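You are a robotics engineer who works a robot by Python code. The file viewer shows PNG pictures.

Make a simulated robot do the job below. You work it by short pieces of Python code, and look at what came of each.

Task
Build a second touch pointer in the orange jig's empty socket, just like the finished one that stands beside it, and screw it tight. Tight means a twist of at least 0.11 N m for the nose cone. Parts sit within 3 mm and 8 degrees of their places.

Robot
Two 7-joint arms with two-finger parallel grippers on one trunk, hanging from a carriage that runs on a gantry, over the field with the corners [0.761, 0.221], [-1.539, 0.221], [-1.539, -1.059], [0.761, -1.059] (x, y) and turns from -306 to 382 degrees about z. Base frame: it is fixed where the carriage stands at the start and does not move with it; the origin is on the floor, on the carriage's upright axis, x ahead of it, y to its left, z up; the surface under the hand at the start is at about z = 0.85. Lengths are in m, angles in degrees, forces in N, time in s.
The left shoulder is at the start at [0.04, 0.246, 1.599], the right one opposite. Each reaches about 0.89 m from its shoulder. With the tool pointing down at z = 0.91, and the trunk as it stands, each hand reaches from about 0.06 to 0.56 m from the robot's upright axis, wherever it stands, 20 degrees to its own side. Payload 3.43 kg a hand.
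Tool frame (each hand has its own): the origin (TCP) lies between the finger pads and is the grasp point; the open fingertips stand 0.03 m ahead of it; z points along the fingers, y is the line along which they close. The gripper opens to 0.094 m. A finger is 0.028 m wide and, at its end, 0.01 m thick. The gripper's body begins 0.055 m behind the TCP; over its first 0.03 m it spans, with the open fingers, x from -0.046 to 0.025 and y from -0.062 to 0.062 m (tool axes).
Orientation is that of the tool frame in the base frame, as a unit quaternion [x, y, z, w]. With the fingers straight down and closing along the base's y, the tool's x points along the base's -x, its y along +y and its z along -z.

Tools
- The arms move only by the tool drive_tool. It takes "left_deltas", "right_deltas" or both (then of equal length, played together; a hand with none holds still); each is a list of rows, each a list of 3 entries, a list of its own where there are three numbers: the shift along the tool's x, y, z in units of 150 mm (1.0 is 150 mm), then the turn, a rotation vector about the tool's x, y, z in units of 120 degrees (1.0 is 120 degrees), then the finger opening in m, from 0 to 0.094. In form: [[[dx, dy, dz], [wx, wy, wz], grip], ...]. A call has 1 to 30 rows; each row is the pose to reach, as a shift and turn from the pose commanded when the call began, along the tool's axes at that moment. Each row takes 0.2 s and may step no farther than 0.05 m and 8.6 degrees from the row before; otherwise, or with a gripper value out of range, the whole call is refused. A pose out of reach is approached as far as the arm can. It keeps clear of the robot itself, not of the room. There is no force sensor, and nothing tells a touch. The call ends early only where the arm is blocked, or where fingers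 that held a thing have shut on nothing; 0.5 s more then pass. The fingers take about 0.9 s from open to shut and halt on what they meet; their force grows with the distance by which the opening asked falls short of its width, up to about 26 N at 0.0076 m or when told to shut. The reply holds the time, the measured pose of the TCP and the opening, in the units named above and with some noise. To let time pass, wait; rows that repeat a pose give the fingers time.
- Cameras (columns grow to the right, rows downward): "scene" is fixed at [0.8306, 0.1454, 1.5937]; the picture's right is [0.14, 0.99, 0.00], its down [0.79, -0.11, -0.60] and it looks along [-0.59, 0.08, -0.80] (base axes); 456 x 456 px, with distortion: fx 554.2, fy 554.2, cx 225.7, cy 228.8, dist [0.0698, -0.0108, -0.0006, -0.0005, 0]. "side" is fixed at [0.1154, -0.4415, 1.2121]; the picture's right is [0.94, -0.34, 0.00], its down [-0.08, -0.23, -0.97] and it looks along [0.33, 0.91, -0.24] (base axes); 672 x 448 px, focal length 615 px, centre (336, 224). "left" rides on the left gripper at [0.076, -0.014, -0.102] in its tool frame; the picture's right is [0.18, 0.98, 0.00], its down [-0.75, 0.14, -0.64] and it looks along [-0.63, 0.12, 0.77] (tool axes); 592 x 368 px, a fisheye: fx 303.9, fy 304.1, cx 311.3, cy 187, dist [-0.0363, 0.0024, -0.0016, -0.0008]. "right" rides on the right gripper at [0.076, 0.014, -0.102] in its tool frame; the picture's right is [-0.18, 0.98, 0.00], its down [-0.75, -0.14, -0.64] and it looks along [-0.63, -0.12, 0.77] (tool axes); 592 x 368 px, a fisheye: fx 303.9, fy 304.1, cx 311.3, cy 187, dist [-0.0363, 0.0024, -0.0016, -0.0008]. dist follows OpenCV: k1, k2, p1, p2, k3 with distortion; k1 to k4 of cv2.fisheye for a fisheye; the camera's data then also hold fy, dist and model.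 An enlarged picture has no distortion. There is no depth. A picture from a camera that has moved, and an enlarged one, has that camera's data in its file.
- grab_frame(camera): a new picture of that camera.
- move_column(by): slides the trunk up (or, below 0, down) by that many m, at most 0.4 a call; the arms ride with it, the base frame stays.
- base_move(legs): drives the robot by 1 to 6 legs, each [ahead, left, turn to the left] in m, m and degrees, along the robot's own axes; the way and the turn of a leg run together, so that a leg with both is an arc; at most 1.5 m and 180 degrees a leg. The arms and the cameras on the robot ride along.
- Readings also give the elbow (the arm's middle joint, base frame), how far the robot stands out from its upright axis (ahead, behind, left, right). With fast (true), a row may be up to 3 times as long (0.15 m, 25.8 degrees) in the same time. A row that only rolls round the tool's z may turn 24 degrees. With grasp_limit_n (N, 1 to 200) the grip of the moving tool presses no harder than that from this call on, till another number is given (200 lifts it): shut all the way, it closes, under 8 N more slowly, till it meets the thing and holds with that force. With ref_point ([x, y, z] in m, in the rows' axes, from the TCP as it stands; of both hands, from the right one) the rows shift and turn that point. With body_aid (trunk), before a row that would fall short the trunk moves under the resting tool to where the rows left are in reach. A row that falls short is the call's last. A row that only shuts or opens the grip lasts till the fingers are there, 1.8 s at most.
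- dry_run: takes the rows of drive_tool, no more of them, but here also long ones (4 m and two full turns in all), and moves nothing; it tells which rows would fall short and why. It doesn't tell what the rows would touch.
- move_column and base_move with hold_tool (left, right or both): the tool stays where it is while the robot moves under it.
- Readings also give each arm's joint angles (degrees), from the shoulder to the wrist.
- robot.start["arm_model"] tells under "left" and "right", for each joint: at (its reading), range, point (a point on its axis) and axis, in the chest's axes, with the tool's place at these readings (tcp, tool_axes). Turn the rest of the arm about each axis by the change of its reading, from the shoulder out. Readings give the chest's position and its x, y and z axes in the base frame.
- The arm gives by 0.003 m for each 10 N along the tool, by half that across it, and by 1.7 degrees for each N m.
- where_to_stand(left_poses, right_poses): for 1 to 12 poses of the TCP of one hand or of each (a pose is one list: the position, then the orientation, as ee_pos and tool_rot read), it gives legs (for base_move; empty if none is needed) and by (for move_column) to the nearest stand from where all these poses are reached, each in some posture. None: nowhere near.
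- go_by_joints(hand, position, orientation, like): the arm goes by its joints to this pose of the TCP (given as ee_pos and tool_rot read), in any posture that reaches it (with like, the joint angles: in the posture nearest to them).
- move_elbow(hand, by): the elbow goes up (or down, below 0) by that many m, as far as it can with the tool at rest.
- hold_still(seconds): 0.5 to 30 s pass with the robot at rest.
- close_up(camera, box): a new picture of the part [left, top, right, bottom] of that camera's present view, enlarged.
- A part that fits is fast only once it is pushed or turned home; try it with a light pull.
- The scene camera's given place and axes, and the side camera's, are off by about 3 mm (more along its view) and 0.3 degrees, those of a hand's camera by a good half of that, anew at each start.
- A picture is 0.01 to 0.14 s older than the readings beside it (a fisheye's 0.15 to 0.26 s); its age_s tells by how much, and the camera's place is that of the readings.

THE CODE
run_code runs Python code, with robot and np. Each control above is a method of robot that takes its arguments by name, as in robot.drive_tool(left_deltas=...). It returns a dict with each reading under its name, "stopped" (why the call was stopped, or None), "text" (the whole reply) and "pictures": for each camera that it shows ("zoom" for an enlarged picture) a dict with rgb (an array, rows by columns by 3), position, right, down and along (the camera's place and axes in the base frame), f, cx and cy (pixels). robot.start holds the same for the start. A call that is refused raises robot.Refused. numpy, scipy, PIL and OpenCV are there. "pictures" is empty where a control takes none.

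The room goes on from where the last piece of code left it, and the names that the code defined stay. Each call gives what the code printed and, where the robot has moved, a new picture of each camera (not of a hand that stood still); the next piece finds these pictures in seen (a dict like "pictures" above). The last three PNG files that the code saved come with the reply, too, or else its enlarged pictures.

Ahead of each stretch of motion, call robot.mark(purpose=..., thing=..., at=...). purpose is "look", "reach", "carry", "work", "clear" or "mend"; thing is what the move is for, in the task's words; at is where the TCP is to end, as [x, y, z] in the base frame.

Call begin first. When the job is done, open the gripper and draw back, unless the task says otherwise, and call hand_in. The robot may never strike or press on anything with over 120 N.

Request:
begin()

```text
The code runs in /workdir/runs/start0.
clock: 0.0
left_ee_pos: [0.2402, 0.3104, 1.1304]
left_tool_rot: [0.0, 1.0, 0.0, 0.0]
left_width: 0.0939
left_joint angles: [-31.7, -2.0, 8.3, 130.7, 16.2, -99.4, -24.2]
left_elbow: [-0.1116, 0.2362, 1.2938]
right_ee_pos: [0.3893, 0.0404, 1.1066]
right_tool_rot: [0.0, 1.0, 0.0, 0.0]
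right_width: 0.094
right_joint angles: [8.1, -6.4, -39.4, 88.7, 1.5, -99.0, 38.4]
right_elbow: [0.1115, -0.1898, 1.2738]
trunk travel left (down, up): [-0.752, 0.029]
robot x, y, heading: [0.0017, 0.0013, 0.1]
stands out: [0.444, 0.18, 0.372, 0.31]
chest position: [0.0001, 0.0001, 1.5986]
chest axes: [[1.0, 0.0, 0.0], [0.0, 1.0, 0.0], [0.0, 0.0, 1.0]]
at 0 s; pictures: scene, right, left, side
```

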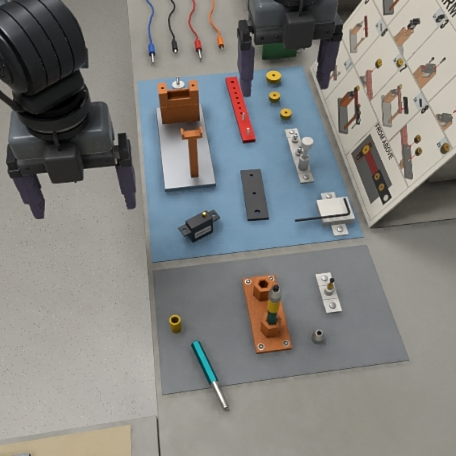

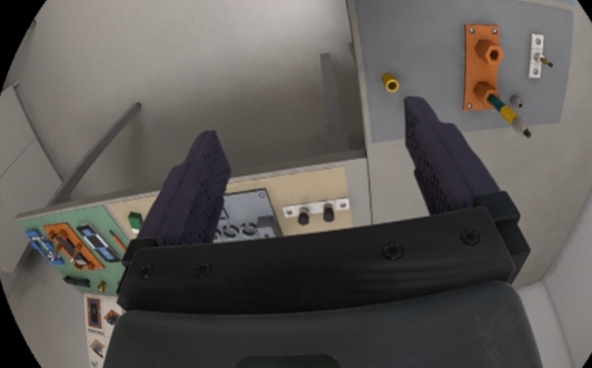

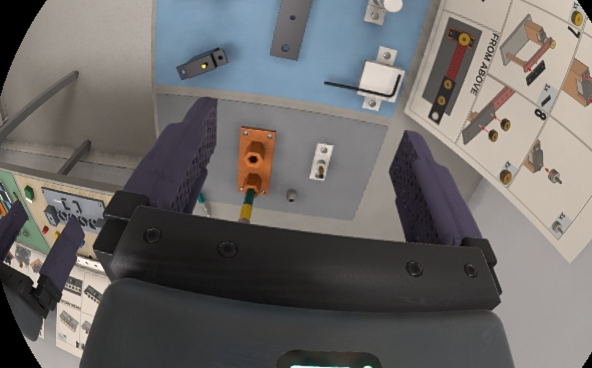

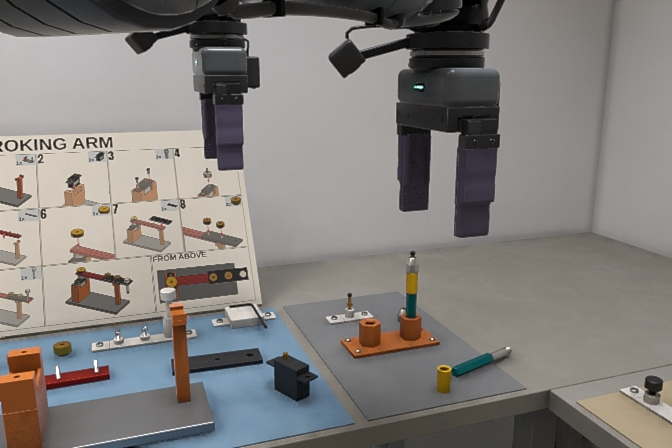

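```python
from PIL import Image
import json
print(robot.start.keys())
print(robot.start['arm_model'])
def sv(p,name):
    Image.fromarray(p['rgb']).save(name)
def cu(cam,box,name):
    r=robot.close_up(camera=cam,box=box)
    p=r['pictures']['zoom']; sv(p,name); return p
z1=cu('side',[320,235,530,405],'a.png')
z2=cu('scene',[155,250,355,420],'b.png')
z3=cu('side',[365,245,460,345],'c.png')
print({k:v for k,v in z1.items() if k!='rgb'}, z1['rgb'].shape)
```

```text
dict_keys(['stopped', 'text', 'clock', 'left_ee_pos', 'left_tool_rot', 'left_width', 'left_joint angles', 'left_elbow', 'right_ee_pos', 'right_tool_rot', 'right_width', 'right_joint angles', 'right_elbow', 'trunk travel left (down, up)', 'robot x, y, heading', 'stands out', 'chest position', 'chest axes', 'pictures', 'arm_model'])
{'left': {'at': [-31.71, -2.05, 8.29, 130.72, 16.24, -99.42, -24.17], 'range': [[-66.0, 170.0], [-23.0, 147.0], [-147.0, 147.0], [2.0, 144.0], [-84.0, 84.0], [-115.0, 115.0], [-172.0, 172.0]], 'point': [[0.04, 0.1732, 0.0], [0.04, 0.2462, 0.0], [-0.0134, 0.2426, -0.0864], [-0.1117, 0.2386, -0.3044], [0.1699, 0.2782, -0.2908], [0.2403, 0.3098, -0.278], [0.2403, 0.3098, -0.333]], 'axis': [[0.0, -1.0, 0.0], [0.8507, 0.0, -0.5256], [0.5253, 0.0357, 0.8502], [0.1413, -0.9889, -0.0457], [-0.1493, -0.067, 0.9865], [0.4093, -0.9124, 0.0], [0.0, 0.0, 1.0]], 'slides': [False, False, False, False, False, False, False], 'tcp': [0.2403, 0.3098, -0.468], 'tool_axes': [[-1.0, 0.0001, 0.0], [0.0001, 1.0, 0.0], [0.0, 0.0, -1.0]]}, 'right': {'at': [8.1, -6.42, -39.44, 88.71, 1.5, -99.03, 38.4], 'range': [[-66.0, 170.0], [-23.0, 147.0], [-147.0, 147.0], [2.0, 144.0], [-84.0, 84.0], [-115.0, 115.0], [-172.0, 172.0]], 'point': [[0.04, -0.1732, 0.0], [0.04, -0.2462, 0.0], [0.0542, -0.2348, -0.1], [0.111,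 -0.1886, -0.3277], [0.3293, -0.0062, -0.3142], [0.3898, 0.0418, -0.3019], [0.3898, 0.0418, -0.3569]], 'axis': [[0.0, -1.0, 0.0], [-0.99, 0.0, -0.1409], [0.14, 0.1118, -0.9838], [0.6411, -0.7674, 0.0041], [0.123, 0.0975, -0.9876], [0.6211, -0.7837, 0.0], [0.0, 0.0, -1.0]], 'slides': [False, False, False, False, False, False, False], 'tcp': [0.3898, 0.0418, -0.4919], 'tool_axes': [[-1.0, 0.0, 0.0], [0.0, 1.0, 0.0], [0.0, 0.0, -1.0]]}}
{'position': array([ 0.1154, -0.4415,  1.2121]), 'right': array([ 0.9407, -0.3391,  0.    ]), 'down': array([-0.0811, -0.2251, -0.971 ]), 'along': array([ 0.3293,  0.9134, -0.2392]), 'f': 1621.9, 'cx': 101.5, 'cy': -29.0, 'age_s': 0.041} (448, 672, 3)
at 0 s; pictures: a.png, b.png, c.png
```

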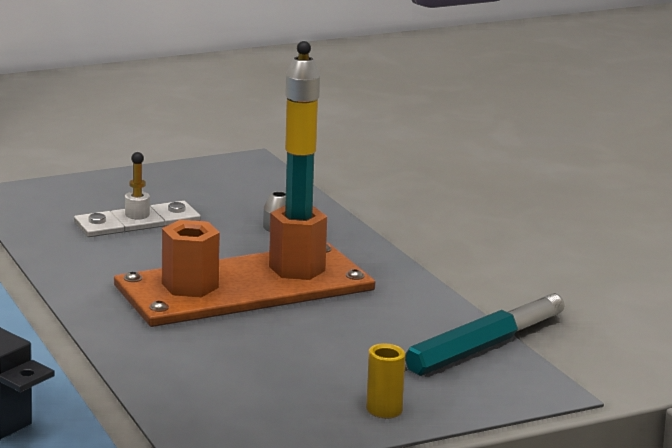

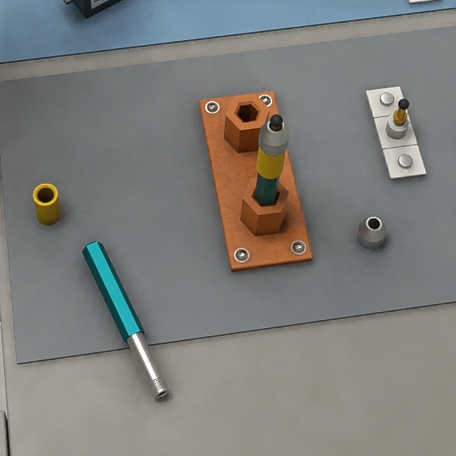

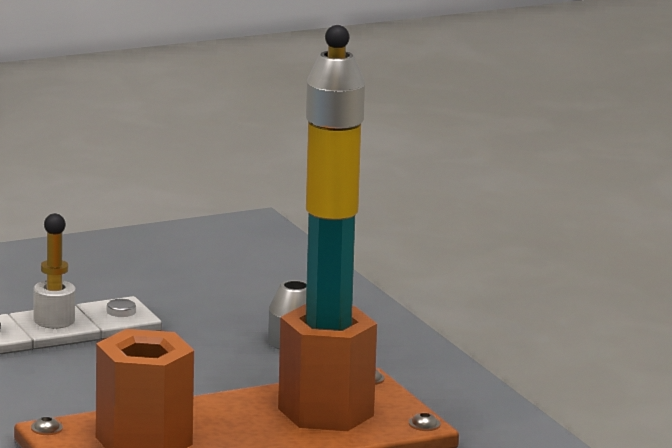

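```python
Z={}
Z['side_barrel']=cu('side',[425,325,525,400],'a.png')
Z['scene_barrel']=cu('scene',[170,335,250,415],'b.png')
Z['scene_tip']=cu('scene',[290,270,366,346],'c.png')
```

```text
at 0 s; pictures: a.png, b.png, c.png
```

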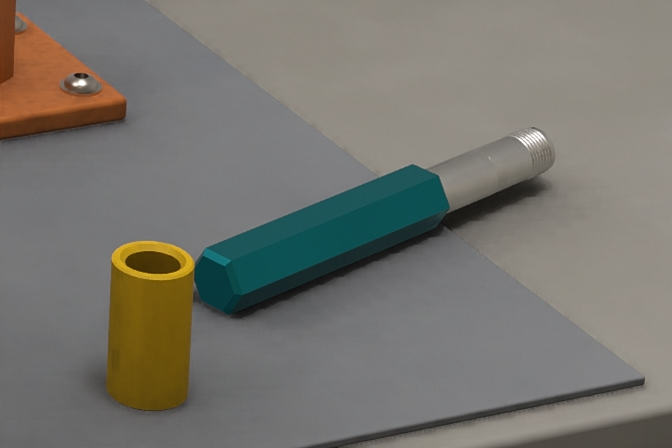

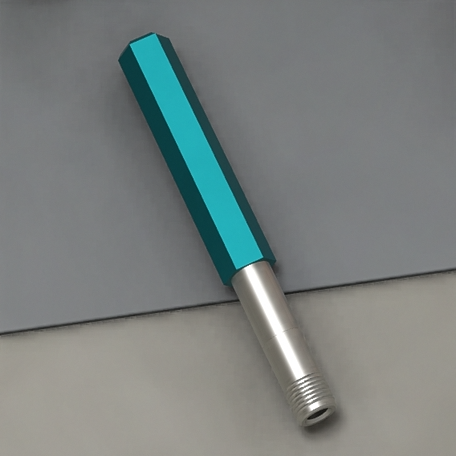

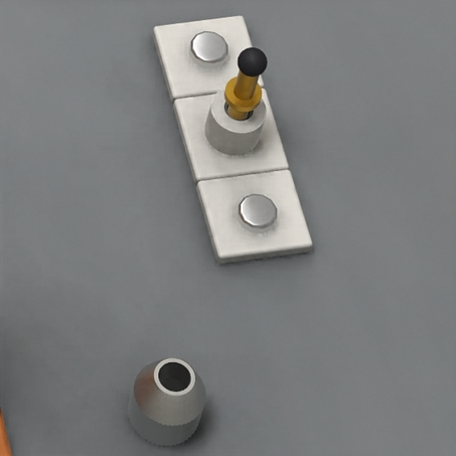

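```python
Z['scene_jig']=cu('scene',[228,272,312,356],'a.png')
Z['side_jig']=cu('side',[335,290,447,365],'b.png')
Z['left_jig']=cu('left',[215,115,350,225],'c.png')
for k in Z: print(k,{a:v for a,v in Z[k].items() if a in('f','cx','cy')},Z[k]['rgb'].shape)
```

```text
side_barrel {'f': 3676.2, 'cx': -494.3, 'cy': -603.3} (448, 672, 3)
scene_barrel {'f': 3168.0, 'cx': 317.1, 'cy': -603.2} (456, 456, 3)
scene_tip {'f': 3336.1, 'cx': -385.5, 'cy': -247.0} (456, 456, 3)
scene_jig {'f': 3015.9, 'cx': -12.8, 'cy': -234.4} (456, 456, 3)
side_jig {'f': 3676.2, 'cx': 7.5, 'cy': -394.2} (448, 672, 3)
left_jig {'f': 1266.8, 'cx': 426.0, 'cy': 372.5} (592, 592, 3)
at 0 s; pictures: a.png, b.png, c.png
```

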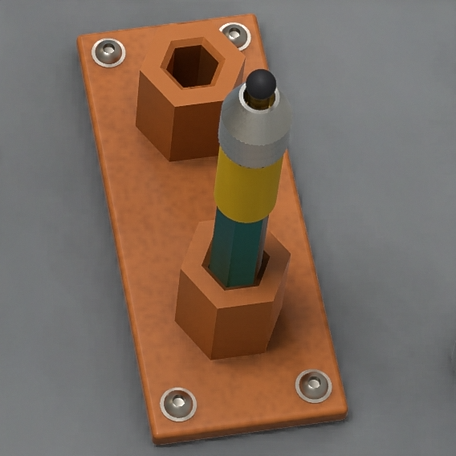

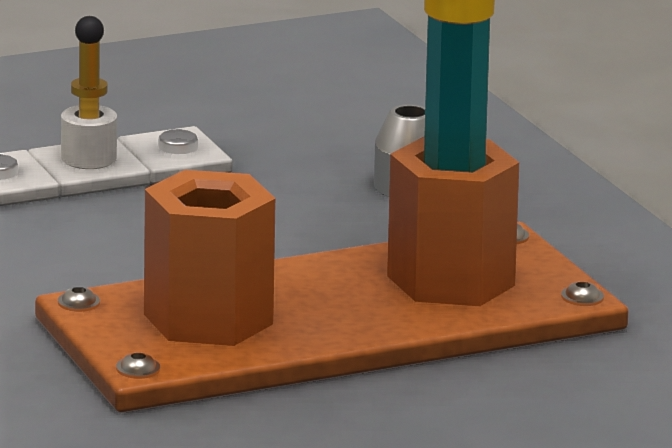

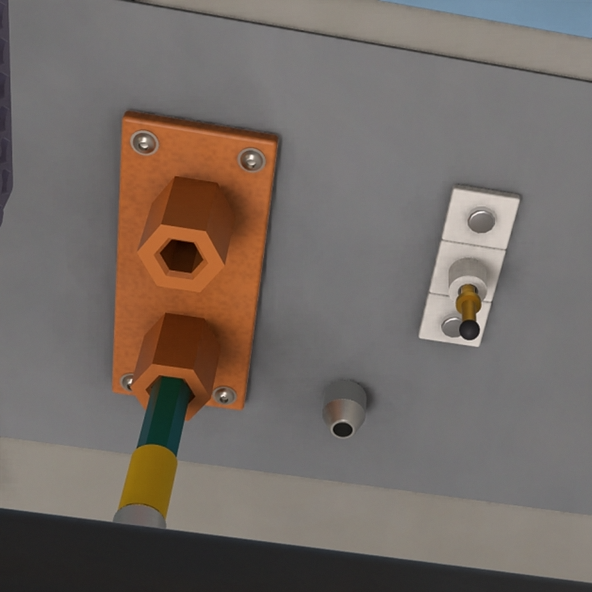

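```python
Z['right_jig']=cu('right',[450,15,570,145],'a.png')
Z['right_sleeve']=cu('right',[355,45,445,135],'b.png')
Z['scene_sleeve']=cu('scene',[140,290,216,366],'c.png')
for k in Z: print(k,{a:v for a,v in Z[k].items() if a!='rgb'},Z[k]['rgb'].shape)
```

```text
side_barrel {'position': array([ 0.1154, -0.4415,  1.2121]), 'right': array([ 0.9407, -0.3391,  0.    ]), 'down': array([-0.0811, -0.2251, -0.971 ]), 'along': array([ 0.3293,  0.9134, -0.2392]), 'f': 3676.2, 'cx': -494.3, 'cy': -603.3, 'age_s': 0.041} (448, 672, 3)
scene_barrel {'position': array([0.8306, 0.1454, 1.5937]), 'right': array([0.1418, 0.9899, 0.    ]), 'down': array([ 0.7934, -0.1137, -0.5979]), 'along': array([-0.5919,  0.0848, -0.8015]), 'f': 3168.0, 'cx': 317.1, 'cy': -603.2, 'age_s': 0.038} (456, 456, 3)
scene_tip {'position': array([0.8306, 0.1454, 1.5937]), 'right': array([0.1418, 0.9899, 0.    ]), 'down': array([ 0.7934, -0.1137, -0.5979]), 'along': array([-0.5919,  0.0848, -0.8015]), 'f': 3336.1, 'cx': -385.5, 'cy': -247.0, 'age_s': 0.038} (456, 456, 3)
scene_jig {'position': array([0.8306, 0.1454, 1.5937]), 'right': array([0.1418, 0.9899, 0.    ]), 'down': array([ 0.7934, -0.1137, -0.5979]), 'along': array([-0.5919,  0.0848, -0.8015]), 'f': 3015.9, 'cx': -12.8, 'cy': -234.4, 'age_s': 0.038} (456, 456, 3)
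side_jig {'position': array([ 0.1154, -0.4415,  1.2121]), 'right': array([ 0.9407, -0.3391,  0.    ]), 'down': array([-0.0811, -0.2251, -0.971 ]), 'along': array([ 0.3293,  0.9134, -0.2392]), 'f': 3676.2, 'cx': 7.5, 'cy': -394.2, 'age_s': 0.041} (448, 672, 3)
left_jig {'position': array([0.1641, 0.2962, 1.2339]), 'right': array([-1.825e-01,  9.832e-01, -5.000e-04]), 'down': array([0.7542, 0.1404, 0.6415]), 'along': array([ 0.6309,  0.1167, -0.7671]), 'f': 1266.8, 'cx': 426.0, 'cy': 372.5, 'age_s': 0.221} (592, 592, 3)
right_jig {'position': array([0.3137, 0.0557, 1.2079]), 'right': array([1.836e-01, 9.830e-01, 3.000e-04]), 'down': array([ 0.753 , -0.1409,  0.6428]), 'along': array([ 0.6319, -0.1178, -0.7661]), 'f': 585.8, 'cx': -292.6, 'cy': 633.8, 'age_s': 0.205} (592, 592, 3)
right_sleeve {'position': array([0.3137, 0.0557, 1.2079]), 'right': array([1.836e-01, 9.830e-01, 3.000e-04]), 'down': array([ 0.753 , -0.1409,  0.6428]), 'along': array([ 0.6319, -0.1178, -0.7661]), 'f': 1555.2, 'cx': -224.6, 'cy': 862.8, 'age_s': 0.205} (592, 592, 3)
scene_sleeve {'position': array([0.8306, 0.1454, 1.5937]), 'right': array([0.1418, 0.9899, 0.    ]), 'down': array([ 0.7934, -0.1137, -0.5979]), 'along': array([-0.5919,  0.0848, -0.8015]), 'f': 3332.6, 'cx': 513.9, 'cy': -366.7, 'age_s': 0.038} (456, 456, 3)
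at 0 s; pictures: a.png, b.png, c.png
```

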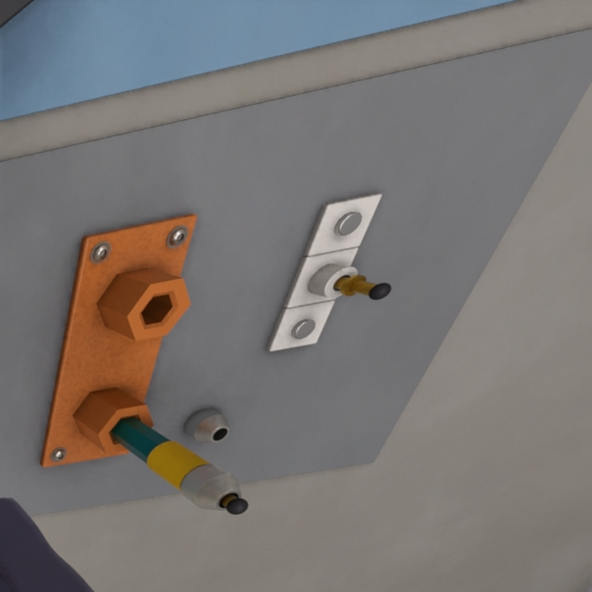

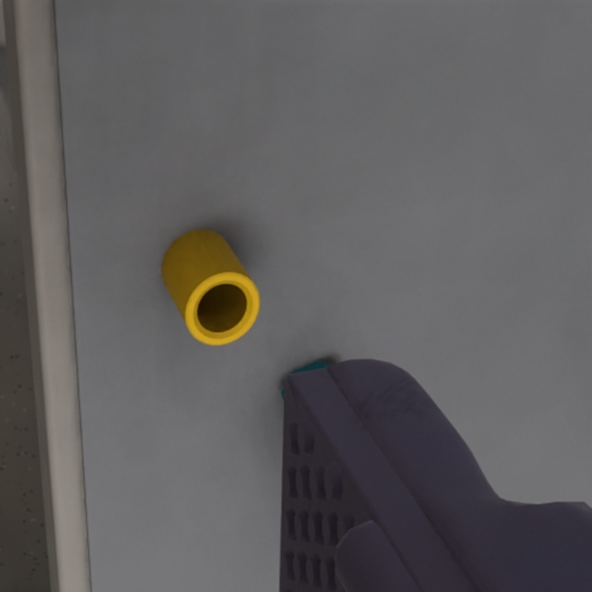

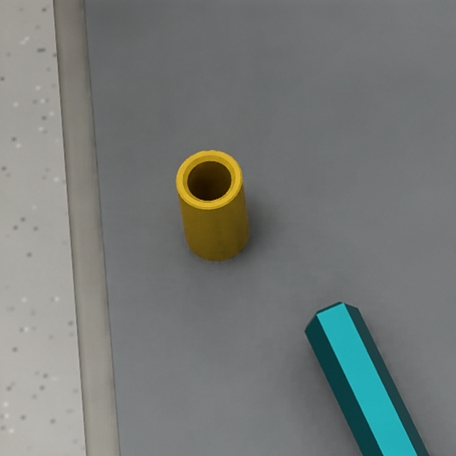

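```python
from scipy.spatial.transform import Rotation as Rot
from scipy.optimize import least_squares
import cv2
Z['side_fin']=z3; Z['side_all']=z1; Z['scene_all']=z2
def camR(p):
    R=np.array([p['right'],p['down'],p['along']],float).T
    u,s,vt=np.linalg.svd(R); return u@vt
def proj(p,X,c=None):
    R=camR(p); t=np.array(p['position'],float)
    if c is not None:
        t=t+R@c[:3]; R=R@Rot.from_rotvec(c[3:]).as_matrix()
    Y=(np.atleast_2d(X)-t)@R
    o=np.c_[p['f']*Y[:,0]/Y[:,2]+p['cx'],p['f']*Y[:,1]/Y[:,2]+p['cy']]
    return o[0] if np.ndim(X)==1 else o
def ray(p,u,v,c=None):
    R=camR(p); t=np.array(p['position'],float)
    if c is not None:
        t=t+R@c[:3]; R=R@Rot.from_rotvec(c[3:]).as_matrix()
    d=R@np.array([(u-p['cx'])/p['f'],(v-p['cy'])/p['f'],1]); return t,d/np.linalg.norm(d)
def atz(p,u,v,z,c=None):
    t,d=ray(p,u,v,c); return t+d*(z-t[2])/d[2]
def tri(obs,C=None):
    A=np.zeros((3,3));b=np.zeros(3)
    for k,u,v in obs:
        t,d=ray(Z[k],u,v,None if C is None else C[k.split('_')[0]]); M=np.eye(3)-np.outer(d,d);A+=M;b+=M@t
    return np.linalg.solve(A,b)
F={
'BF':[('side_fin',337,37),('scene_jig',261,83),('right_jig',237,505)],
'BN':[('side_jig',89.5,29.5),('scene_tip',252.5,61),('left_jig',469,329),('right_jig',380,291)],
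'CT':[('side_jig',410,111.5),('scene_tip',174,376.5),('left_jig',342.5,429.5),('right_jig',220.5,433.5)],
'S':[('side_jig',210,193),('scene_jig',191,62),('left_jig',181,259),('right_jig',158,309)],
'ST':[('side_barrel',152.5,260),('scene_sleeve',209.5,179.5),('right_sleeve',222.5,308.5)],
's1':[('side_jig',138,357),('scene_jig',108,49),('left_jig',144,143),('right_jig',101,253)],
's2':[('side_jig',79,290),('scene_jig',234,33),('left_jig',251,160),('right_jig',178,237)],
's3':[('side_jig',583,286),('scene_jig',178,401),('right_jig',59,455)],
's4':[('scene_jig',314,383),('left_jig',225,396)],
'h1':[('scene_tip',209.5,45),('left_jig',481.5,220),('right_jig',350,223)],
'h2':[('scene_tip',257.5,210),('side_jig',178,137.5),('right_jig',304,329)],
}
for k,o in F.items():
    X=tri(o); print(k,X.round(4),[ (n,(proj(Z[n],X)-[u,v]).round(1).tolist()) for n,u,v in o])
cams=['scene','side','left','right']
def bundle(F,sig=1.0):
    ks=list(F); X0=np.array([tri(F[k]) for k in ks])
    pri={'scene':[.002,.002,.004]+[np.radians(.2)]*3,'side':[.002,.002,.004]+[np.radians(.2)]*3,'left':[.0012,.0012,.002]+[np.radians(.15)]*3,'right':[.0012,.0012,.002]+[np.radians(.15)]*3}
    def res(x):
        C={c:x[6*i:6*i+6] for i,c in enumerate(cams)}; X=x[24:].reshape(-1,3); r=[]
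        for i,k in enumerate(ks):
            for n,u,v in F[k]: r+=list((proj(Z[n],X[i],C[n.split('_')[0]])-[u,v])/sig)
        for c in cams: r+=list(C[c]/pri[c])
        return np.array(r)
    s=least_squares(res,np.r_[np.zeros(24),X0.ravel()],x_scale=1e-3)
    C={c:s.x[6*i:6*i+6] for i,c in enumerate(cams)}
    return C,dict(zip(ks,s.x[24:].reshape(-1,3))),s
C,P,s=bundle(F)
np.set_printoptions(precision=4,suppress=True,linewidth=160)
for c in cams: print(c,C[c][:3]*1000,np.degrees(C[c][3:]))
for k in P: print(k,P[k],[ (proj(Z[n],P[k],C[n.split('_')[0]])-[u,v]).round(1).tolist() for n,u,v in F[k]])
```

```text
BF [0.4765 0.2612 0.9774] [('side_fin', [-1.5, 5.6]), ('scene_jig', [-1.6, -2.8]), ('right_jig', [2.3, 3.6])]
BN [0.4261 0.3607 0.8903] [('side_jig', [-0.4, 6.3]), ('scene_tip', [-5.2, -2.7]), ('left_jig', [2.9, 3.5]), ('right_jig', [1.6, 1.0])]
CT [0.4975 0.3261 0.8718] [('side_jig', [-1.3, 7.0]), ('scene_tip', [-4.5, -4.4]), ('left_jig', [2.9, 3.1]), ('right_jig', [0.1, 1.9])]
S [0.4159 0.2604 0.8883] [('side_jig', [-1.6, 6.6]), ('scene_jig', [-1.5, -3.5]), ('left_jig', [0.7, 2.4]), ('right_jig', [0.9, 1.8])]
ST [0.4526 0.1266 0.8796] [('side_barrel', [-1.5, 5.5]), ('scene_sleeve', [1.4, -4.3]), ('right_sleeve', [-0.3, 7.0])]
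s1 [0.3919 0.2425 0.8604] [('side_jig', [-1.0, 7.6]), ('scene_jig', [-1.3, -3.6]), ('left_jig', [0.6, 4.4]), ('right_jig', [1.1, 0.2])]
s2 [0.3919 0.2785 0.8606] [('side_jig', [-1.3, 8.2]), ('scene_jig', [-2.5, -3.4]), ('left_jig', [1.0, 4.7]), ('right_jig', [1.8, 0.3])]
s3 [0.5008 0.2429 0.8603] [('side_jig', [-1.9, 6.8]), ('scene_jig', [-1.0, -3.5]), ('right_jig', [1.2, 2.8])]
s4 [0.5004 0.2789 0.8573] [('scene_jig', [-3.9, 0.1]), ('left_jig', [2.5, 0.9])]
h1 [0.4018 0.3611 0.8572] [('scene_tip', [-4.3, 0.5]), ('left_jig', [3.0, 1.1]), ('right_jig', [-0.1, 0.1])]
h2 [0.4506 0.3614 0.8584] [('scene_tip', [-2.2, -1.9]), ('side_jig', [-0.3, 5.1]), ('right_jig', [2.7, 1.6])]
scene [0.1699 0.5307 4.2116] [0.0034 0.0021 0.1223]
side [-0.8034  2.2742  1.082 ] [-0.0684  0.0319 -0.0438]
left [ 0.483   0.3141 -0.5947] [-0.0221  0.1037 -0.0896]
right [-0.4923  0.9085 -1.0409] [-0.009  -0.0516 -0.0215]
BF [0.4765 0.2613 0.9757] [[-0.2, 0.1], [-0.1, 0.0], [0.1, 0.4]]
BN [0.4264 0.3614 0.8884] [[0.3, -0.6], [-0.3, 0.1], [0.9, -0.3], [-0.6, -0.4]]
CT [0.4978 0.3265 0.8702] [[0.2, -0.3], [0.1, -0.2], [0.5, -0.5], [-0.9, 0.2]]
S [0.4162 0.2608 0.8865] [[0.2, -0.5], [0.8, 0.1], [-0.7, -1.5], [-0.2, 0.7]]
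ST [0.4524 0.1264 0.8777] [[-0.3, -0.0], [0.0, 0.1], [-0.2, 0.2]]
s1 [0.3921 0.2429 0.8586] [[0.3, 0.6], [0.4, -0.4], [-0.5, 0.7], [0.5, -0.7]]
s2 [0.3921 0.279  0.8588] [[0.0, 1.0], [-0.1, -0.5], [-0.3, 1.3], [0.8, -0.4]]
s3 [0.5008 0.2428 0.8588] [[-0.4, 0.1], [-0.3, 0.2], [0.4, 0.8]]
s4 [0.5004 0.2793 0.8577] [[-0.0, 0.0], [0.0, 0.0]]
h1 [0.402  0.3614 0.8568] [[-0.2, 0.1], [0.3, 0.3], [-0.0, -0.2]]
h2 [0.4504 0.3614 0.8564] [[-0.2, 0.4], [-0.1, -0.2], [0.2, -0.4]]
at 0 s; pictures: none, as the robot has not moved
```

```python
def T(obs): 
    X=tri(obs,C); return X,[ (proj(Z[n],X,C[n.split('_')[0]])-[u,v]).round(1).tolist() for n,u,v in obs]
print('shoulder top near',T([('side_barrel',439,176),('scene_barrel',236,268)]))
print('shoulder top far',T([('side_barrel',415,164.5),('scene_barrel',263,259)]))
print('shoulder side near',T([('side_barrel',450,207),('scene_barrel',224,286)]))
print('tail top near',T([('side_barrel',233,262),('scene_barrel',130,45)]))
print('tail side near',T([('side_barrel',243,294),('scene_barrel',118,59)]))
print('mat corner',T([('side_barrel',644,378),('scene_all',17,363)]))
def crop(p,box,s,name=None,pts=None,lines=None,grid=None):
    im=p['rgb'] if isinstance(p,dict) else p
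    l,t,r,b=box
    c=cv2.resize(np.ascontiguousarray(im[t:b,l:r]),None,fx=s,fy=s,interpolation=cv2.INTER_CUBIC)
    f=lambda q:(int(round(((q[0]-l+0.5)*s-0.5)*16)),int(round(((q[1]-t+0.5)*s-0.5)*16)))
    if lines is not None:
        for L in lines:
            for a,bb in zip(L[:-1],L[1:]): cv2.line(c,f(a),f(bb),(255,0,255),1,cv2.LINE_AA,4)
    if pts is not None:
        for q in pts: cv2.circle(c,f(q),32,(255,0,0),1,cv2.LINE_AA,4)
    if grid:
        for x in range((l//grid+1)*grid,r,grid):
            X=int((x-l+.5)*s); cv2.line(c,(X,0),(X,8),(255,255,0),1); cv2.putText(c,str(x),(X-12,20),0,0.35,(255,255,0),1)
        for y in range((t//grid+1)*grid,b,grid):
            Y=int((y-t+.5)*s); cv2.line(c,(0,Y),(8,Y),(255,255,0),1); cv2.putText(c,str(y),(10,Y+4),0,0.35,(255,255,0),1)
    if name: Image.fromarray(c).save(name)
    return c
# heights along the finished pointer, from side camera
def hz(p,u,v,xy,c):
    t,d=ray(p,u,v,c); k=((np.array(xy)-t[:2])@d[:2])/(d[:2]@d[:2]); X=t+k*d
    n=np.array([d[1],-d[0]])/np.linalg.norm(d[:2])
    return round(X[2],4), round((X[:2]-xy)@n*1000,2)
xy=P['BF'][:2]
for nm,u,v in [('ball L',325,37),('ball R',349.5,37),('cone top L',321,54),('cone top R',353,55),('cone sh L',307,86),('cone sh R',365,88),('cone bot L',306.5,119),('cone bot R',363.5,121),('sl top L',308,125),('sl top R',361,127),('sl bot L',306.5,210),('sl bot R',358,212),('hex L',308,260),('hex R',353.5,260)]:
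    print(nm,hz(z3,u,v,xy,C['side']))
xy=P['BN'][:2]
for nm,u,v in [('ball L',75.5,29.5),('ball R',104,29.5),('stem L',79.5,60),('stem R',99.5,60),('collar L',71.5,85),('collar R',107.5,85),('collar Lb',71.5,91),('low L',79,105),('low R',99,105),('holder top L',61.5,115),('holder top R',117,115),('holder bot',62,159)]:
    print(nm,hz(Z['side_jig'],u,v,xy,C['side']))
xy=P['ST'][:2]
for nm,u,v in [('top L',111,259),('top R',194,261),('bot L',107.5,391),('bot R',187.5,394),('in L',125,262),('in R',181,263)]:
    print(nm,hz(Z['side_barrel'],u,v,xy,C['side']))
xy=P['CT'][:2]
for nm,u,v in [('top L',391,111),('hole L',395,111),('sh L',375.5,148),('bot L',374.5,186)]:
    print(nm,hz(Z['side_jig'],u,v,xy,C['side']))
Z['side_tip']=cu('side',[320,285,380,325],'a.png')
Z['side_top']=cu('side',[385,245,445,285],'b.png')
Z['scene_end']=cu('scene',[205,380,245,420],'c.png')
```

```text
shoulder top near (array([0.5444, 0.1665, 0.8622]), [[-1.5, -0.7], [-0.8, 1.2]])
shoulder top far (array([0.5429, 0.1732, 0.862 ]), [[-1.2, -0.5], [-0.6, 1.0]])
shoulder side near (array([0.5458, 0.1634, 0.8561]), [[-0.3, -0.2], [-0.2, 0.3]])
tail top near (array([0.4834, 0.1478, 0.8618]), [[-1.4, -0.7], [-0.7, 1.1]])
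tail side near (array([0.4841, 0.1445, 0.8562]), [[-1.2, -0.6], [-0.6, 0.9]])
mat corner (array([0.5469, 0.0986, 0.8497]), [[-1.8, -0.7], [-0.4, 0.5]])
ball L (np.float64(0.9756), np.float64(-3.46))
ball R (np.float64(0.9759), np.float64(3.73))
cone top L (np.float64(0.9704), np.float64(-4.48))
cone top R (np.float64(0.9704), np.float64(4.94))
cone sh L (np.float64(0.9603), np.float64(-8.33))
cone sh R (np.float64(0.9604), np.float64(8.8))
cone bot L (np.float64(0.9499), np.float64(-8.19))
cone bot R (np.float64(0.9501), np.float64(8.69))
sl top L (np.float64(0.9481), np.float64(-7.69))
sl top R (np.float64(0.9481), np.float64(8.02))
sl bot L (np.float64(0.9212), np.float64(-7.38))
sl bot R (np.float64(0.9213), np.float64(8.0))
hex L (np.float64(0.9052), np.float64(-6.48))
hex R (np.float64(0.9059), np.float64(7.15))
ball L (np.float64(0.8882), np.float64(-3.56))
ball R (np.float64(0.8883), np.float64(3.51))
stem L (np.float64(0.8802), np.float64(-2.52))
stem R (np.float64(0.8803), np.float64(2.45))
collar L (np.float64(0.8736), np.float64(-4.48))
collar R (np.float64(0.8737), np.float64(4.49))
collar Lb (np.float64(0.872), np.float64(-4.47))
low L (np.float64(0.8683), np.float64(-2.58))
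low R (np.float64(0.8683), np.float64(2.41))
holder top L (np.float64(0.8656), np.float64(-6.93))
holder top R (np.float64(0.8657), np.float64(6.92))
holder bot (np.float64(0.8538), np.float64(-6.75))
top L (np.float64(0.8772), np.float64(-7.82))
top R (np.float64(0.8784), np.float64(7.91))
bot L (np.float64(0.8491), np.float64(-7.37))
bot R (np.float64(0.8501), np.float64(7.95))
in L (np.float64(0.8768), np.float64(-5.13))
in R (np.float64(0.8777), np.float64(5.48))
top L (np.float64(0.87), np.float64(-4.71))
hole L (np.float64(0.87), np.float64(-3.73))
sh L (np.float64(0.8601), np.float64(-8.28))
bot L (np.float64(0.85), np.float64(-8.27))
at 0 s; pictures: a.png, b.png, c.png
```

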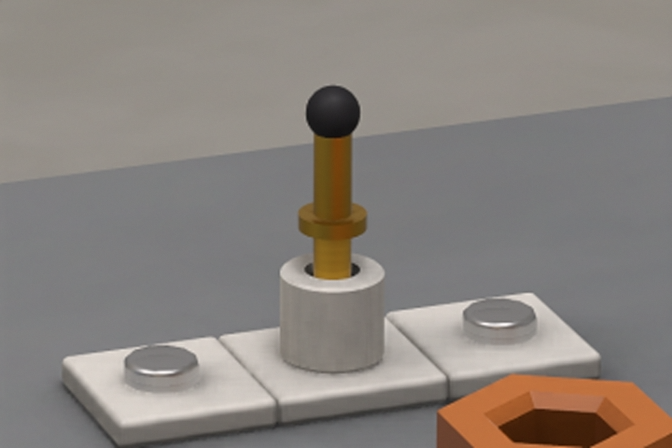

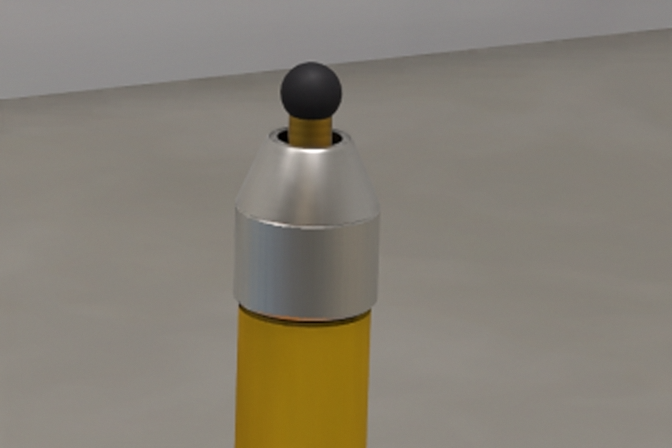

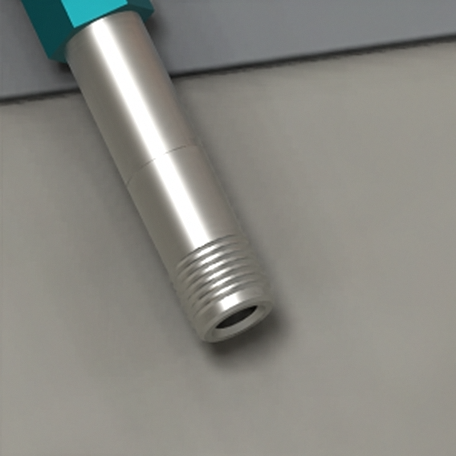

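```python
Z['side_rh']=cu('side',[310,20,530,250],'a.png')
Z['side_rf']=cu('side',[385,160,505,240],'b.png')
Z['scene_rf']=cu('scene',[0,100,150,250],'c.png')
```

```text
at 0 s; pictures: a.png, b.png, c.png
```

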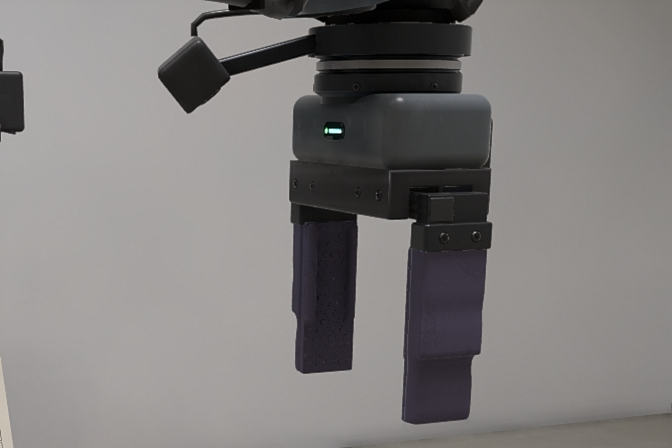

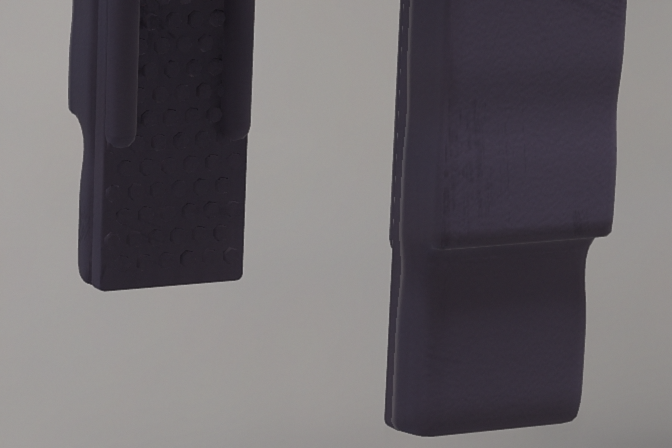

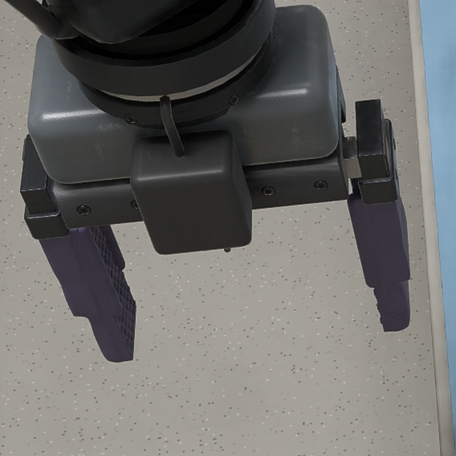

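```python
def frame(a,up=(0,0,1)):
    a=np.array(a,float);a/=np.linalg.norm(a); u=np.array(up,float); u=u-a*(u@a);u/=np.linalg.norm(u); return a,np.cross(u,a),u
def ring(c,e1,e2,r,n=40,ph=0):
    t=np.linspace(0,2*np.pi,n+1)+ph; return c+r*(np.outer(np.cos(t),e1)+np.outer(np.sin(t),e2))
HEXR=0.012/np.sqrt(3); LH=0.065; LN=0.037
def barrel_lines(sh,a,up):
    a,s,u=frame(a,up)
    h1=ring(sh,s,u,HEXR,6); h0=ring(sh-a*(LH-.0015),s,u,HEXR,6); h00=ring(sh-a*LH,s,u,HEXR-.0012,6)
    L=[h1,h0,h00]+[np.array([h0[i],h1[i]]) for i in range(6)]
    L+=[ring(sh,s,u,.005),ring(sh+a*(LN-.001),s,u,.005),ring(sh+a*LN,s,u,.003)]
    return L
def over(n,L,box=None,s=2,name='a.png',c='auto'):
    p=Z[n]; h,w=p['rgb'].shape[:2]
    cc=C[n.split('_')[0]] if isinstance(c,str) else c
    return crop(p,box or (0,0,w,h),s,name,lines=[proj(p,l,cc) for l in L],grid=50)
hd=np.arctan2(0.1665-0.1478,0.5444-0.4834); print(np.degrees(hd))
A=np.array([np.cos(hd),np.sin(hd),0]); SH=np.array([0.5437,0.1699,0.856])
BL=barrel_lines(SH,A,(0,0,1))
i1=over('side_barrel',BL,(180,100,580,330),2,None); i2=over('scene_barrel',BL,(90,10,370,450),2,None)
def mont(ims,name):
    h=max(i.shape[0] for i in ims); Image.fromarray(np.hstack([np.pad(i,((0,h-i.shape[0]),(0,4),(0,0))) for i in ims])).save(name)
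mont([i1,i2],'a.png')
ex,ey,ez=np.eye(3)
S=P['S'].copy()
SL=[ring(S,ey,ex,.0162,6),ring(S,ey,ex,.0098,6),ring(S-ez*.002,ey,ex,.0073,6),ring(S-ez*.03,ey,ex,.0162,6)]
mont([over('side_jig',SL,(130,160,290,350),3,None),over('scene_jig',SL,(120,15,270,175),3,None),over('left_jig',SL,(125,165,245,300),4,None)],'b.png')
st=robot.start
def fingers(pos,q,w):
    R=Rot.from_quat(q).as_matrix(); L=[]
    for s in(-1,1):
        L.append(np.array([pos+R@[x,s*w/2,z] for x,z in[(-.014,0),(-.014,.03),(.014,.03),(.014,0)]]))
    return L
Z['side_lf']=cu('side',[180,115,270,175],'c.png')
mont([over('side_rf',fingers(np.array(st['right_ee_pos']),st['right_tool_rot'],.094),None,1,None),over('side_lf',fingers(np.array(st['left_ee_pos']),st['left_tool_rot'],.094),None,1,None)],'c.png')
```

```text
17.043307232392102
at 0 s; pictures: a.png, b.png, c.png
```

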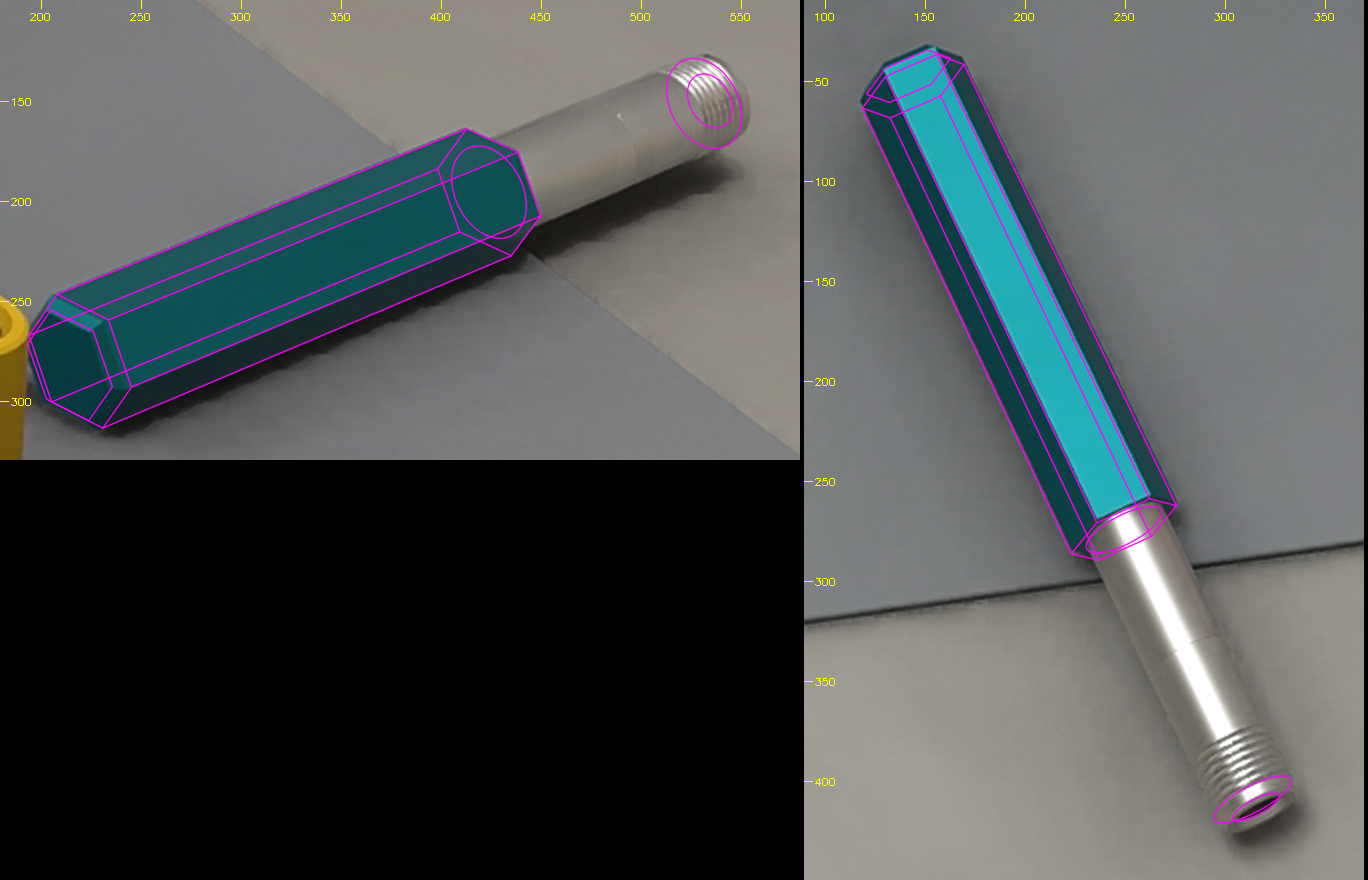

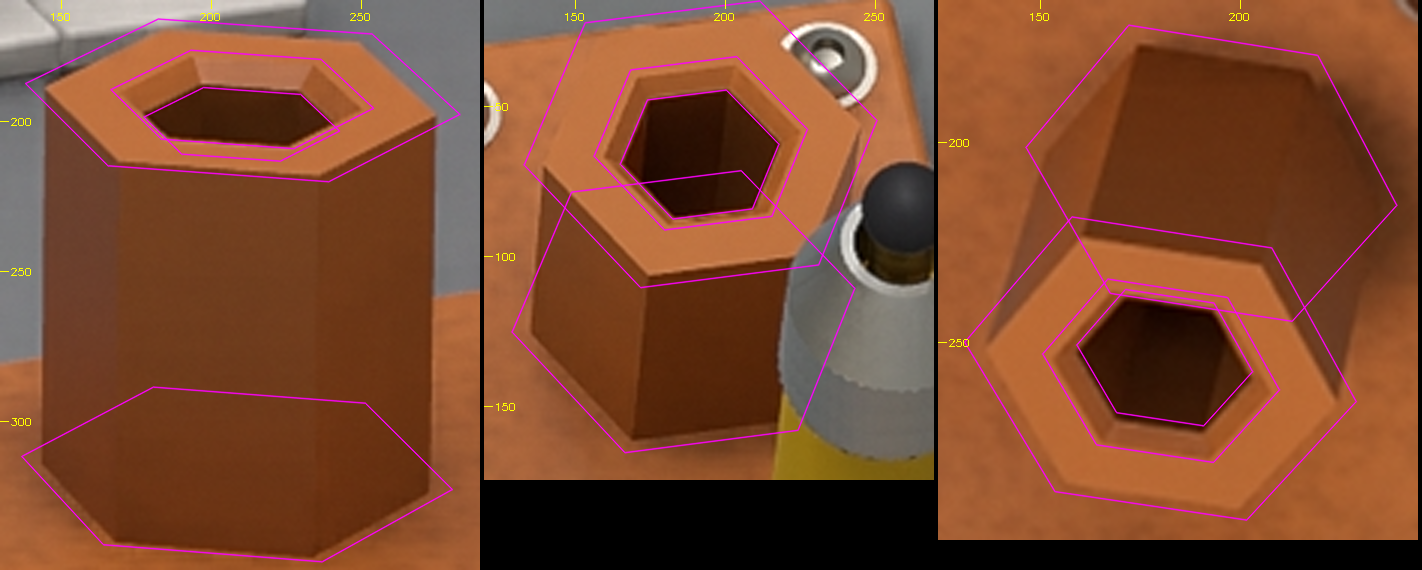

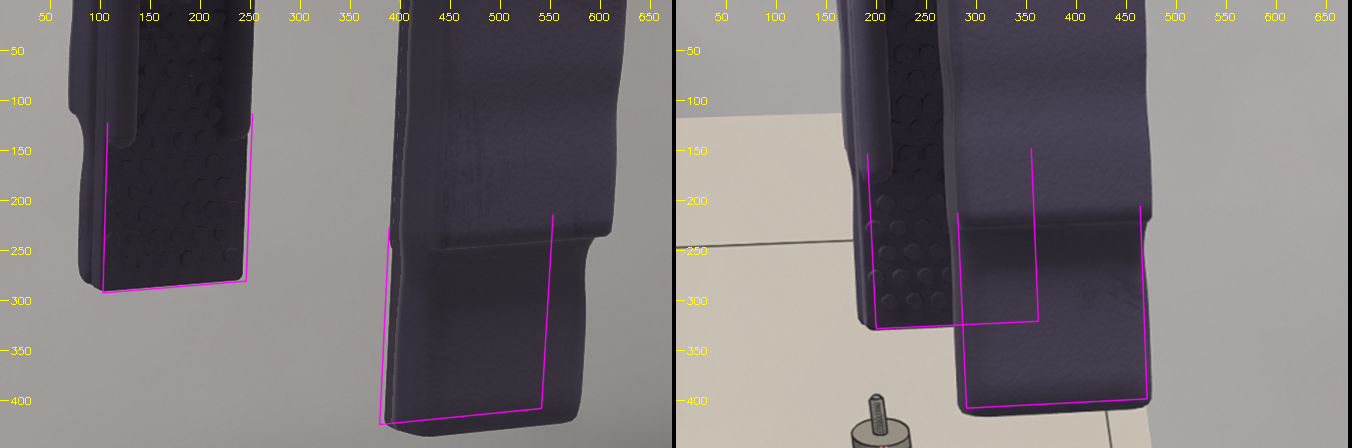

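```python
LN=0.038
AM=robot.start['arm_model']
def fk(hand,q,pts=False):
    m=AM[hand]; R=np.eye(3); t=np.zeros(3); Pj=[]
    for i in range(7):
        p=np.array(m['point'][i]); a=np.array(m['axis'][i]); a=a/np.linalg.norm(a)
        Pj.append(R@p+t)
        Ri=Rot.from_rotvec(a*np.radians(q[i]-m['at'][i])).as_matrix()
        t=t+R@(p-Ri@p); R=R@Ri
    o=(R@np.array(m['tcp'])+t, R@np.array(m['tool_axes']).T)
    return o+(np.array(Pj),) if pts else o
def ik(hand,pos,R,q0,chest,yaw=0):
    Rc=Rot.from_euler('z',yaw,degrees=True).as_matrix()
    pos=Rc.T@(pos-chest); R=Rc.T@R
    rg=np.array(AM[hand]['range']); q0=np.clip(q0,rg[:,0]+3.1,rg[:,1]-3.1)
    def res(q):
        p,Rr=fk(hand,q); return np.r_[(p-pos)*1000,Rot.from_matrix(Rr@R.T).as_rotvec()*200,(q-q0)*0.01]
    s=least_squares(res,q0,bounds=(rg[:,0]+3,rg[:,1]-3)); return s.x,np.linalg.norm(s.fun[:6])
RD=np.diag([-1.,1,-1])
def Rz(d): return Rot.from_euler('z',d,degrees=True).as_matrix()
def Ry(d): return Rot.from_euler('y',d,degrees=True).as_matrix()
def ori(yaw,pitch=0): return Rz(yaw)@Ry(-pitch)@RD   # pitch>0: fingers point forward
al=40
Rg=ori(np.degrees(hd),-al)
# lowest pad corner 0.8 mm over the mat, 10 mm from the shoulder
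corner=np.array([-.014,0,.03]) if (Rg@[-.014,0,.03])[2]<(Rg@[.014,0,.03])[2] else np.array([.014,0,.03])
cw=SH-A*0.010; cw[2]=0.8508
Pg=cw-Rg@corner; print(corner,Pg,Rg[:,2])
tail_t=Rg.T@(SH-A*LH-Pg); print('tail in tool',tail_t)
Ri=ori(0,90-al); print(Ri@Rg.T@A)
Pi=np.array([S[0],S[1],0.8563])-Ri@tail_t; print(Pi,'cam',Pi+Ri@[.076,-.014,-.102],'corners',Pi+Ri@[.014,0,.03],Pi+Ri@[-.014,0,.03])
poses=[('grasp',Pg,Rg),('mid',np.array([.48,.2,.96]),ori(8,5)),('above',Pi+[0,0,.04],Ri),('ins',Pi,Ri),('sleeve',np.array([.4524,.1264,.89]),ori(0)),('slv up',np.array([.416,.261,1.01]),ori(0)),('tip',np.array([.4264,.3614,.905]),ori(0)),('cone',np.array([.4978,.3265,.882]),ori(0)),('screw',np.array([.416,.261,.982]),ori(0))]
for hand,chs in [('left',[(0.2,0,1.5986),(0.25,0,1.5986),(0.25,-0.08,1.5986),(0.3,-0.08,1.5986),(0.2,-.05,1.5)]),('right',[(0.25,.2,1.5986),(0.3,.2,1.55)])]:
  for ch in chs:
    q=np.array(AM[hand]['at']); print(hand,ch)
    for n,p,R in poses:
        q,e=ik(hand,p,R,q,np.array(ch)); print('  ',n,q.round(0),round(e,1),fk(hand,q,True)[2][3]+ch)
pl=[list(p)+list(Rot.from_matrix(R).as_quat()) for n,p,R in poses]
print(robot.where_to_stand(left_poses=pl)['text'])
print(robot.where_to_stand(right_poses=pl)['text'])
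```

```text
[-0.014  0.     0.03 ] [0.5423 0.1695 0.8828] [-0.6146 -0.1884 -0.766 ]
tail in tool [ 0.0315 -0.      0.0614]
[ 0. -0.  1.]
[0.3895 0.2608 0.9199] cam [0.2625 0.2468 0.9272] corners [0.4034 0.2608 0.8899] [0.4214 0.2608 0.9113]
left (0.2, 0, 1.5986)
   grasp [ 31.  -4.  10.  10.   0. -79.  14.] 4.5 [0.4406 0.2264 1.3246]
   mid [-24.   5. -12.  98.   8. -70.  14.] 0.0 [0.1318 0.2665 1.2767]
   above [-48.  14. -13.  95.  15.   2.  13.] 0.0 [0.016  0.3226 1.3542]
   ins [-43.  12. -14.  85.  15.   7.  14.] 0.0 [0.0376 0.3119 1.3332]
   sleeve [-18.  -0. -21.  81.  15. -63.   7.] 0.0 [0.1635 0.2333 1.2674]
   slv up [-35.  -3.   4. 114.   3. -78.  -8.] 0.0 [0.0703 0.2288 1.3042]
   tip [-22.  -4.  24.  87. -13. -65. -12.] 0.0 [0.1389 0.2365 1.2739]
   cone [-12.  -1.  15.  75.  -5. -63. -10.] 0.0 [0.1985 0.2493 1.261 ]
   screw [-34.  -3.   4. 108.   0. -74.  -5.] 0.0 [0.078  0.2317 1.2998]
left (0.25, 0, 1.5986)
   grasp [ 14.  -8.   8.  38.  14. -90.   1.] 0.0 [0.4004 0.2031 1.2797]
   mid [-32.  -2. -10. 103.  19. -65.  -3.] 0.0 [0.137  0.2307 1.2951]
   above [-54.  11. -10.  95.  12.   9.  10.] 0.0 [0.0392 0.3046 1.3763]
   ins [-48.   9. -10.  85.  12.  13.  11.] 0.0 [0.0614 0.2963 1.3517]
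   sleeve [-25.  -1. -21.  85.  20. -60.   2.] 0.0 [0.1723 0.2288 1.2799]
   slv up [-43.  -6.   5. 117.   3. -74. -11.] 0.0 [0.0816 0.2139 1.3316]
   tip [-28.  -6.  26.  91. -16. -62. -12.] 0.0 [0.1544 0.2243 1.2874]
   cone [-19.  -3.  16.  81.  -6. -62. -11.] 0.0 [0.2065 0.2396 1.2689]
   screw [-41.  -5.   5. 112.   1. -70.  -7.] 0.0 [0.0897 0.2209 1.3248]
left (0.25, -0.08, 1.5986)
   grasp [ 14.  -2.  12.  38.  13. -91.  -5.] 0.0 [0.4014 0.1599 1.2772]
   mid [-31. -10.  11. 103.   5. -66. -11.] 0.0 [0.1428 0.1153 1.2962]
   above [-52.  -1.  19.  92. -19.   9.  -1.] 0.0 [0.0428 0.1684 1.3648]
   ins [-46.   0.  18.  82. -18.  14.  -2.] 0.0 [0.0661 0.1761 1.3426]
   sleeve [-28.  -1.  -6.  88.   8. -60.  -3.] 0.0 [0.1562 0.1545 1.286 ]
   slv up [-34. -18.  31. 115. -15. -76. -20.] 0.0 [0.1295 0.0741 1.3132]
   tip [-20.  -6.  43.  85. -21. -64. -24.] 0.0 [0.1969 0.1503 1.2718]
   cone [-14.  -3.  31.  76. -11. -63. -22.] 0.0 [0.2357 0.1665 1.2628]
   screw [-33. -16.  29. 109. -13. -72. -21.] 0.0 [0.131  0.0865 1.3086]
left (0.3, -0.08, 1.5986)
   grasp [  3.  -3.  11.  52.  16. -94.  -8.] 0.0 [0.3908 0.1513 1.2626]
   mid [-38. -14.  14. 107.   2. -62. -13.] 0.0 [0.1606 0.0934 1.3189]
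   above [-55.  -4.  22.  90. -23.  15.  -4.] 0.0 [0.0785 0.1562 1.3812]
   ins [-50.  -2.  21.  80. -22.  19.  -6.] 0.0 [0.1011 0.167  1.3564]
   sleeve [-35.  -5.  -3.  92.  11. -56. -10.] 0.0 [0.1702 0.1323 1.3058]
   slv up [-40. -20.  36. 117. -30. -71. -11.] 0.0 [0.151  0.0675 1.3335]
   tip [-27.  -5.  43.  86. -30. -60. -14.] 0.0 [0.2067 0.1591 1.2857]
   cone [-21.  -2.  31.  80. -19. -60. -14.] 0.0 [0.2431 0.1715 1.2725]
   screw [-40. -16.  32. 111. -24. -67. -12.] 0.0 [0.1473 0.0866 1.3298]
left (0.2, -0.05, 1.5)
   grasp [  10.   -3.    3.   61.   18. -111.   -3.] 0.0 [0.3311 0.1778 1.1728]
   mid [-28.   1.  -5. 117.  19. -84.  -6.] 0.0 [0.1064 0.2021 1.1872]
   above [-61.  14.   2. 116.   3.  -6.  13.] 0.0 [-0.0334  0.2777  1.3147]
   ins [-57.  13.   0. 108.   3.  -2.  12.] 0.0 [-0.0182  0.2726  1.2921]
   sleeve [-26.   7. -17. 105.   4. -78.  14.] 0.0 [0.1208 0.2299 1.1832]
   slv up [-35. -10.  15. 130.   5. -94. -22.] 0.0 [0.073  0.1444 1.2082]
   tip [-18. -15.  40. 105.  -6. -82. -37.] 0.0 [0.1599 0.1299 1.1761]
   cone [-14.  -7.  26.  96.   2. -80. -29.] 0.0 [0.1861 0.1668 1.1654]
   screw [-34. -11.  16. 125.   3. -89. -22.] 0.0 [0.0765 0.139  1.2072]
right (0.25, 0.2, 1.5986)
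   grasp [ 27. -19. -19.  10.   0. -79.  11.] 15.8 [0.4624 0.0716 1.33  ]
   mid [-11.   7. -54.  89.  27. -72.  20.] 0.0 [ 0.2459 -0.0604  1.2616]
   above [-19.  -6. -79.  57.  71. -13.  27.] 0.0 [0.1869 0.0188 1.281 ]
   ins [-17. -12. -75.  41.  67.  -7.  36.] 0.0 [0.1998 0.0537 1.2861]
   sleeve [-20.   1. -33.  81.  21. -61.  12.] 0.0 [ 0.1961 -0.0348  1.2718]
   slv up [ -6.   5. -72.  92.  42. -84.  30.] 0.0 [ 0.2667 -0.046   1.2592]
   tip [ -2. -19. -61.  47.  24. -61.  41.] 0.0 [0.292  0.0921 1.2878]
   cone [  5. -20. -51.  39.  15. -57.  40.] 0.0 [0.3353 0.0901 1.2902]
   screw [ -7.   5. -68.  88.  26. -80.  42.] 0.0 [ 0.2615 -0.0478  1.2596]
right (0.3, 0.2, 1.55)
   grasp [   7.  -13.  -24.   50.   -8. -100.   19.] 0.0 [0.406  0.0398 1.2275]
   mid [ -5.  18. -70. 103.  18. -81.  45.] 0.0 [ 0.3218 -0.1251  1.2196]
   above [-23.  -2. -87.  67.  81. -15.  21.] 0.0 [ 0.2104 -0.0009  1.2387]
   ins [-22.  -6. -84.  55.  76. -12.  29.] 0.0 [0.2169 0.0206 1.24  ]
   sleeve [-28.   6. -39.  95.  34. -65.   7.] 0.0 [ 0.2007 -0.0612  1.24  ]
   slv up [  2.  11. -89. 104.  43. -94.  46.] 0.0 [ 0.355  -0.0794  1.2117]
   tip [ -5. -11. -74.  65.  26. -73.  49.] 0.0 [0.3205 0.0464 1.2232]
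   cone [ -2. -10. -63.  63.  19. -70.  45.] 0.0 [0.3418 0.0389 1.2206]
   screw [ -2.  11. -82. 100.  27. -89.  55.] 0.0 [ 0.3307 -0.0822  1.2118]
legs: [[0.15, 0.0, 0.0]]
by: -0.2
legs: [[0.375, 0.2179, 0.0]]
by: -0.1
at 0 s; pictures: scene, side
```

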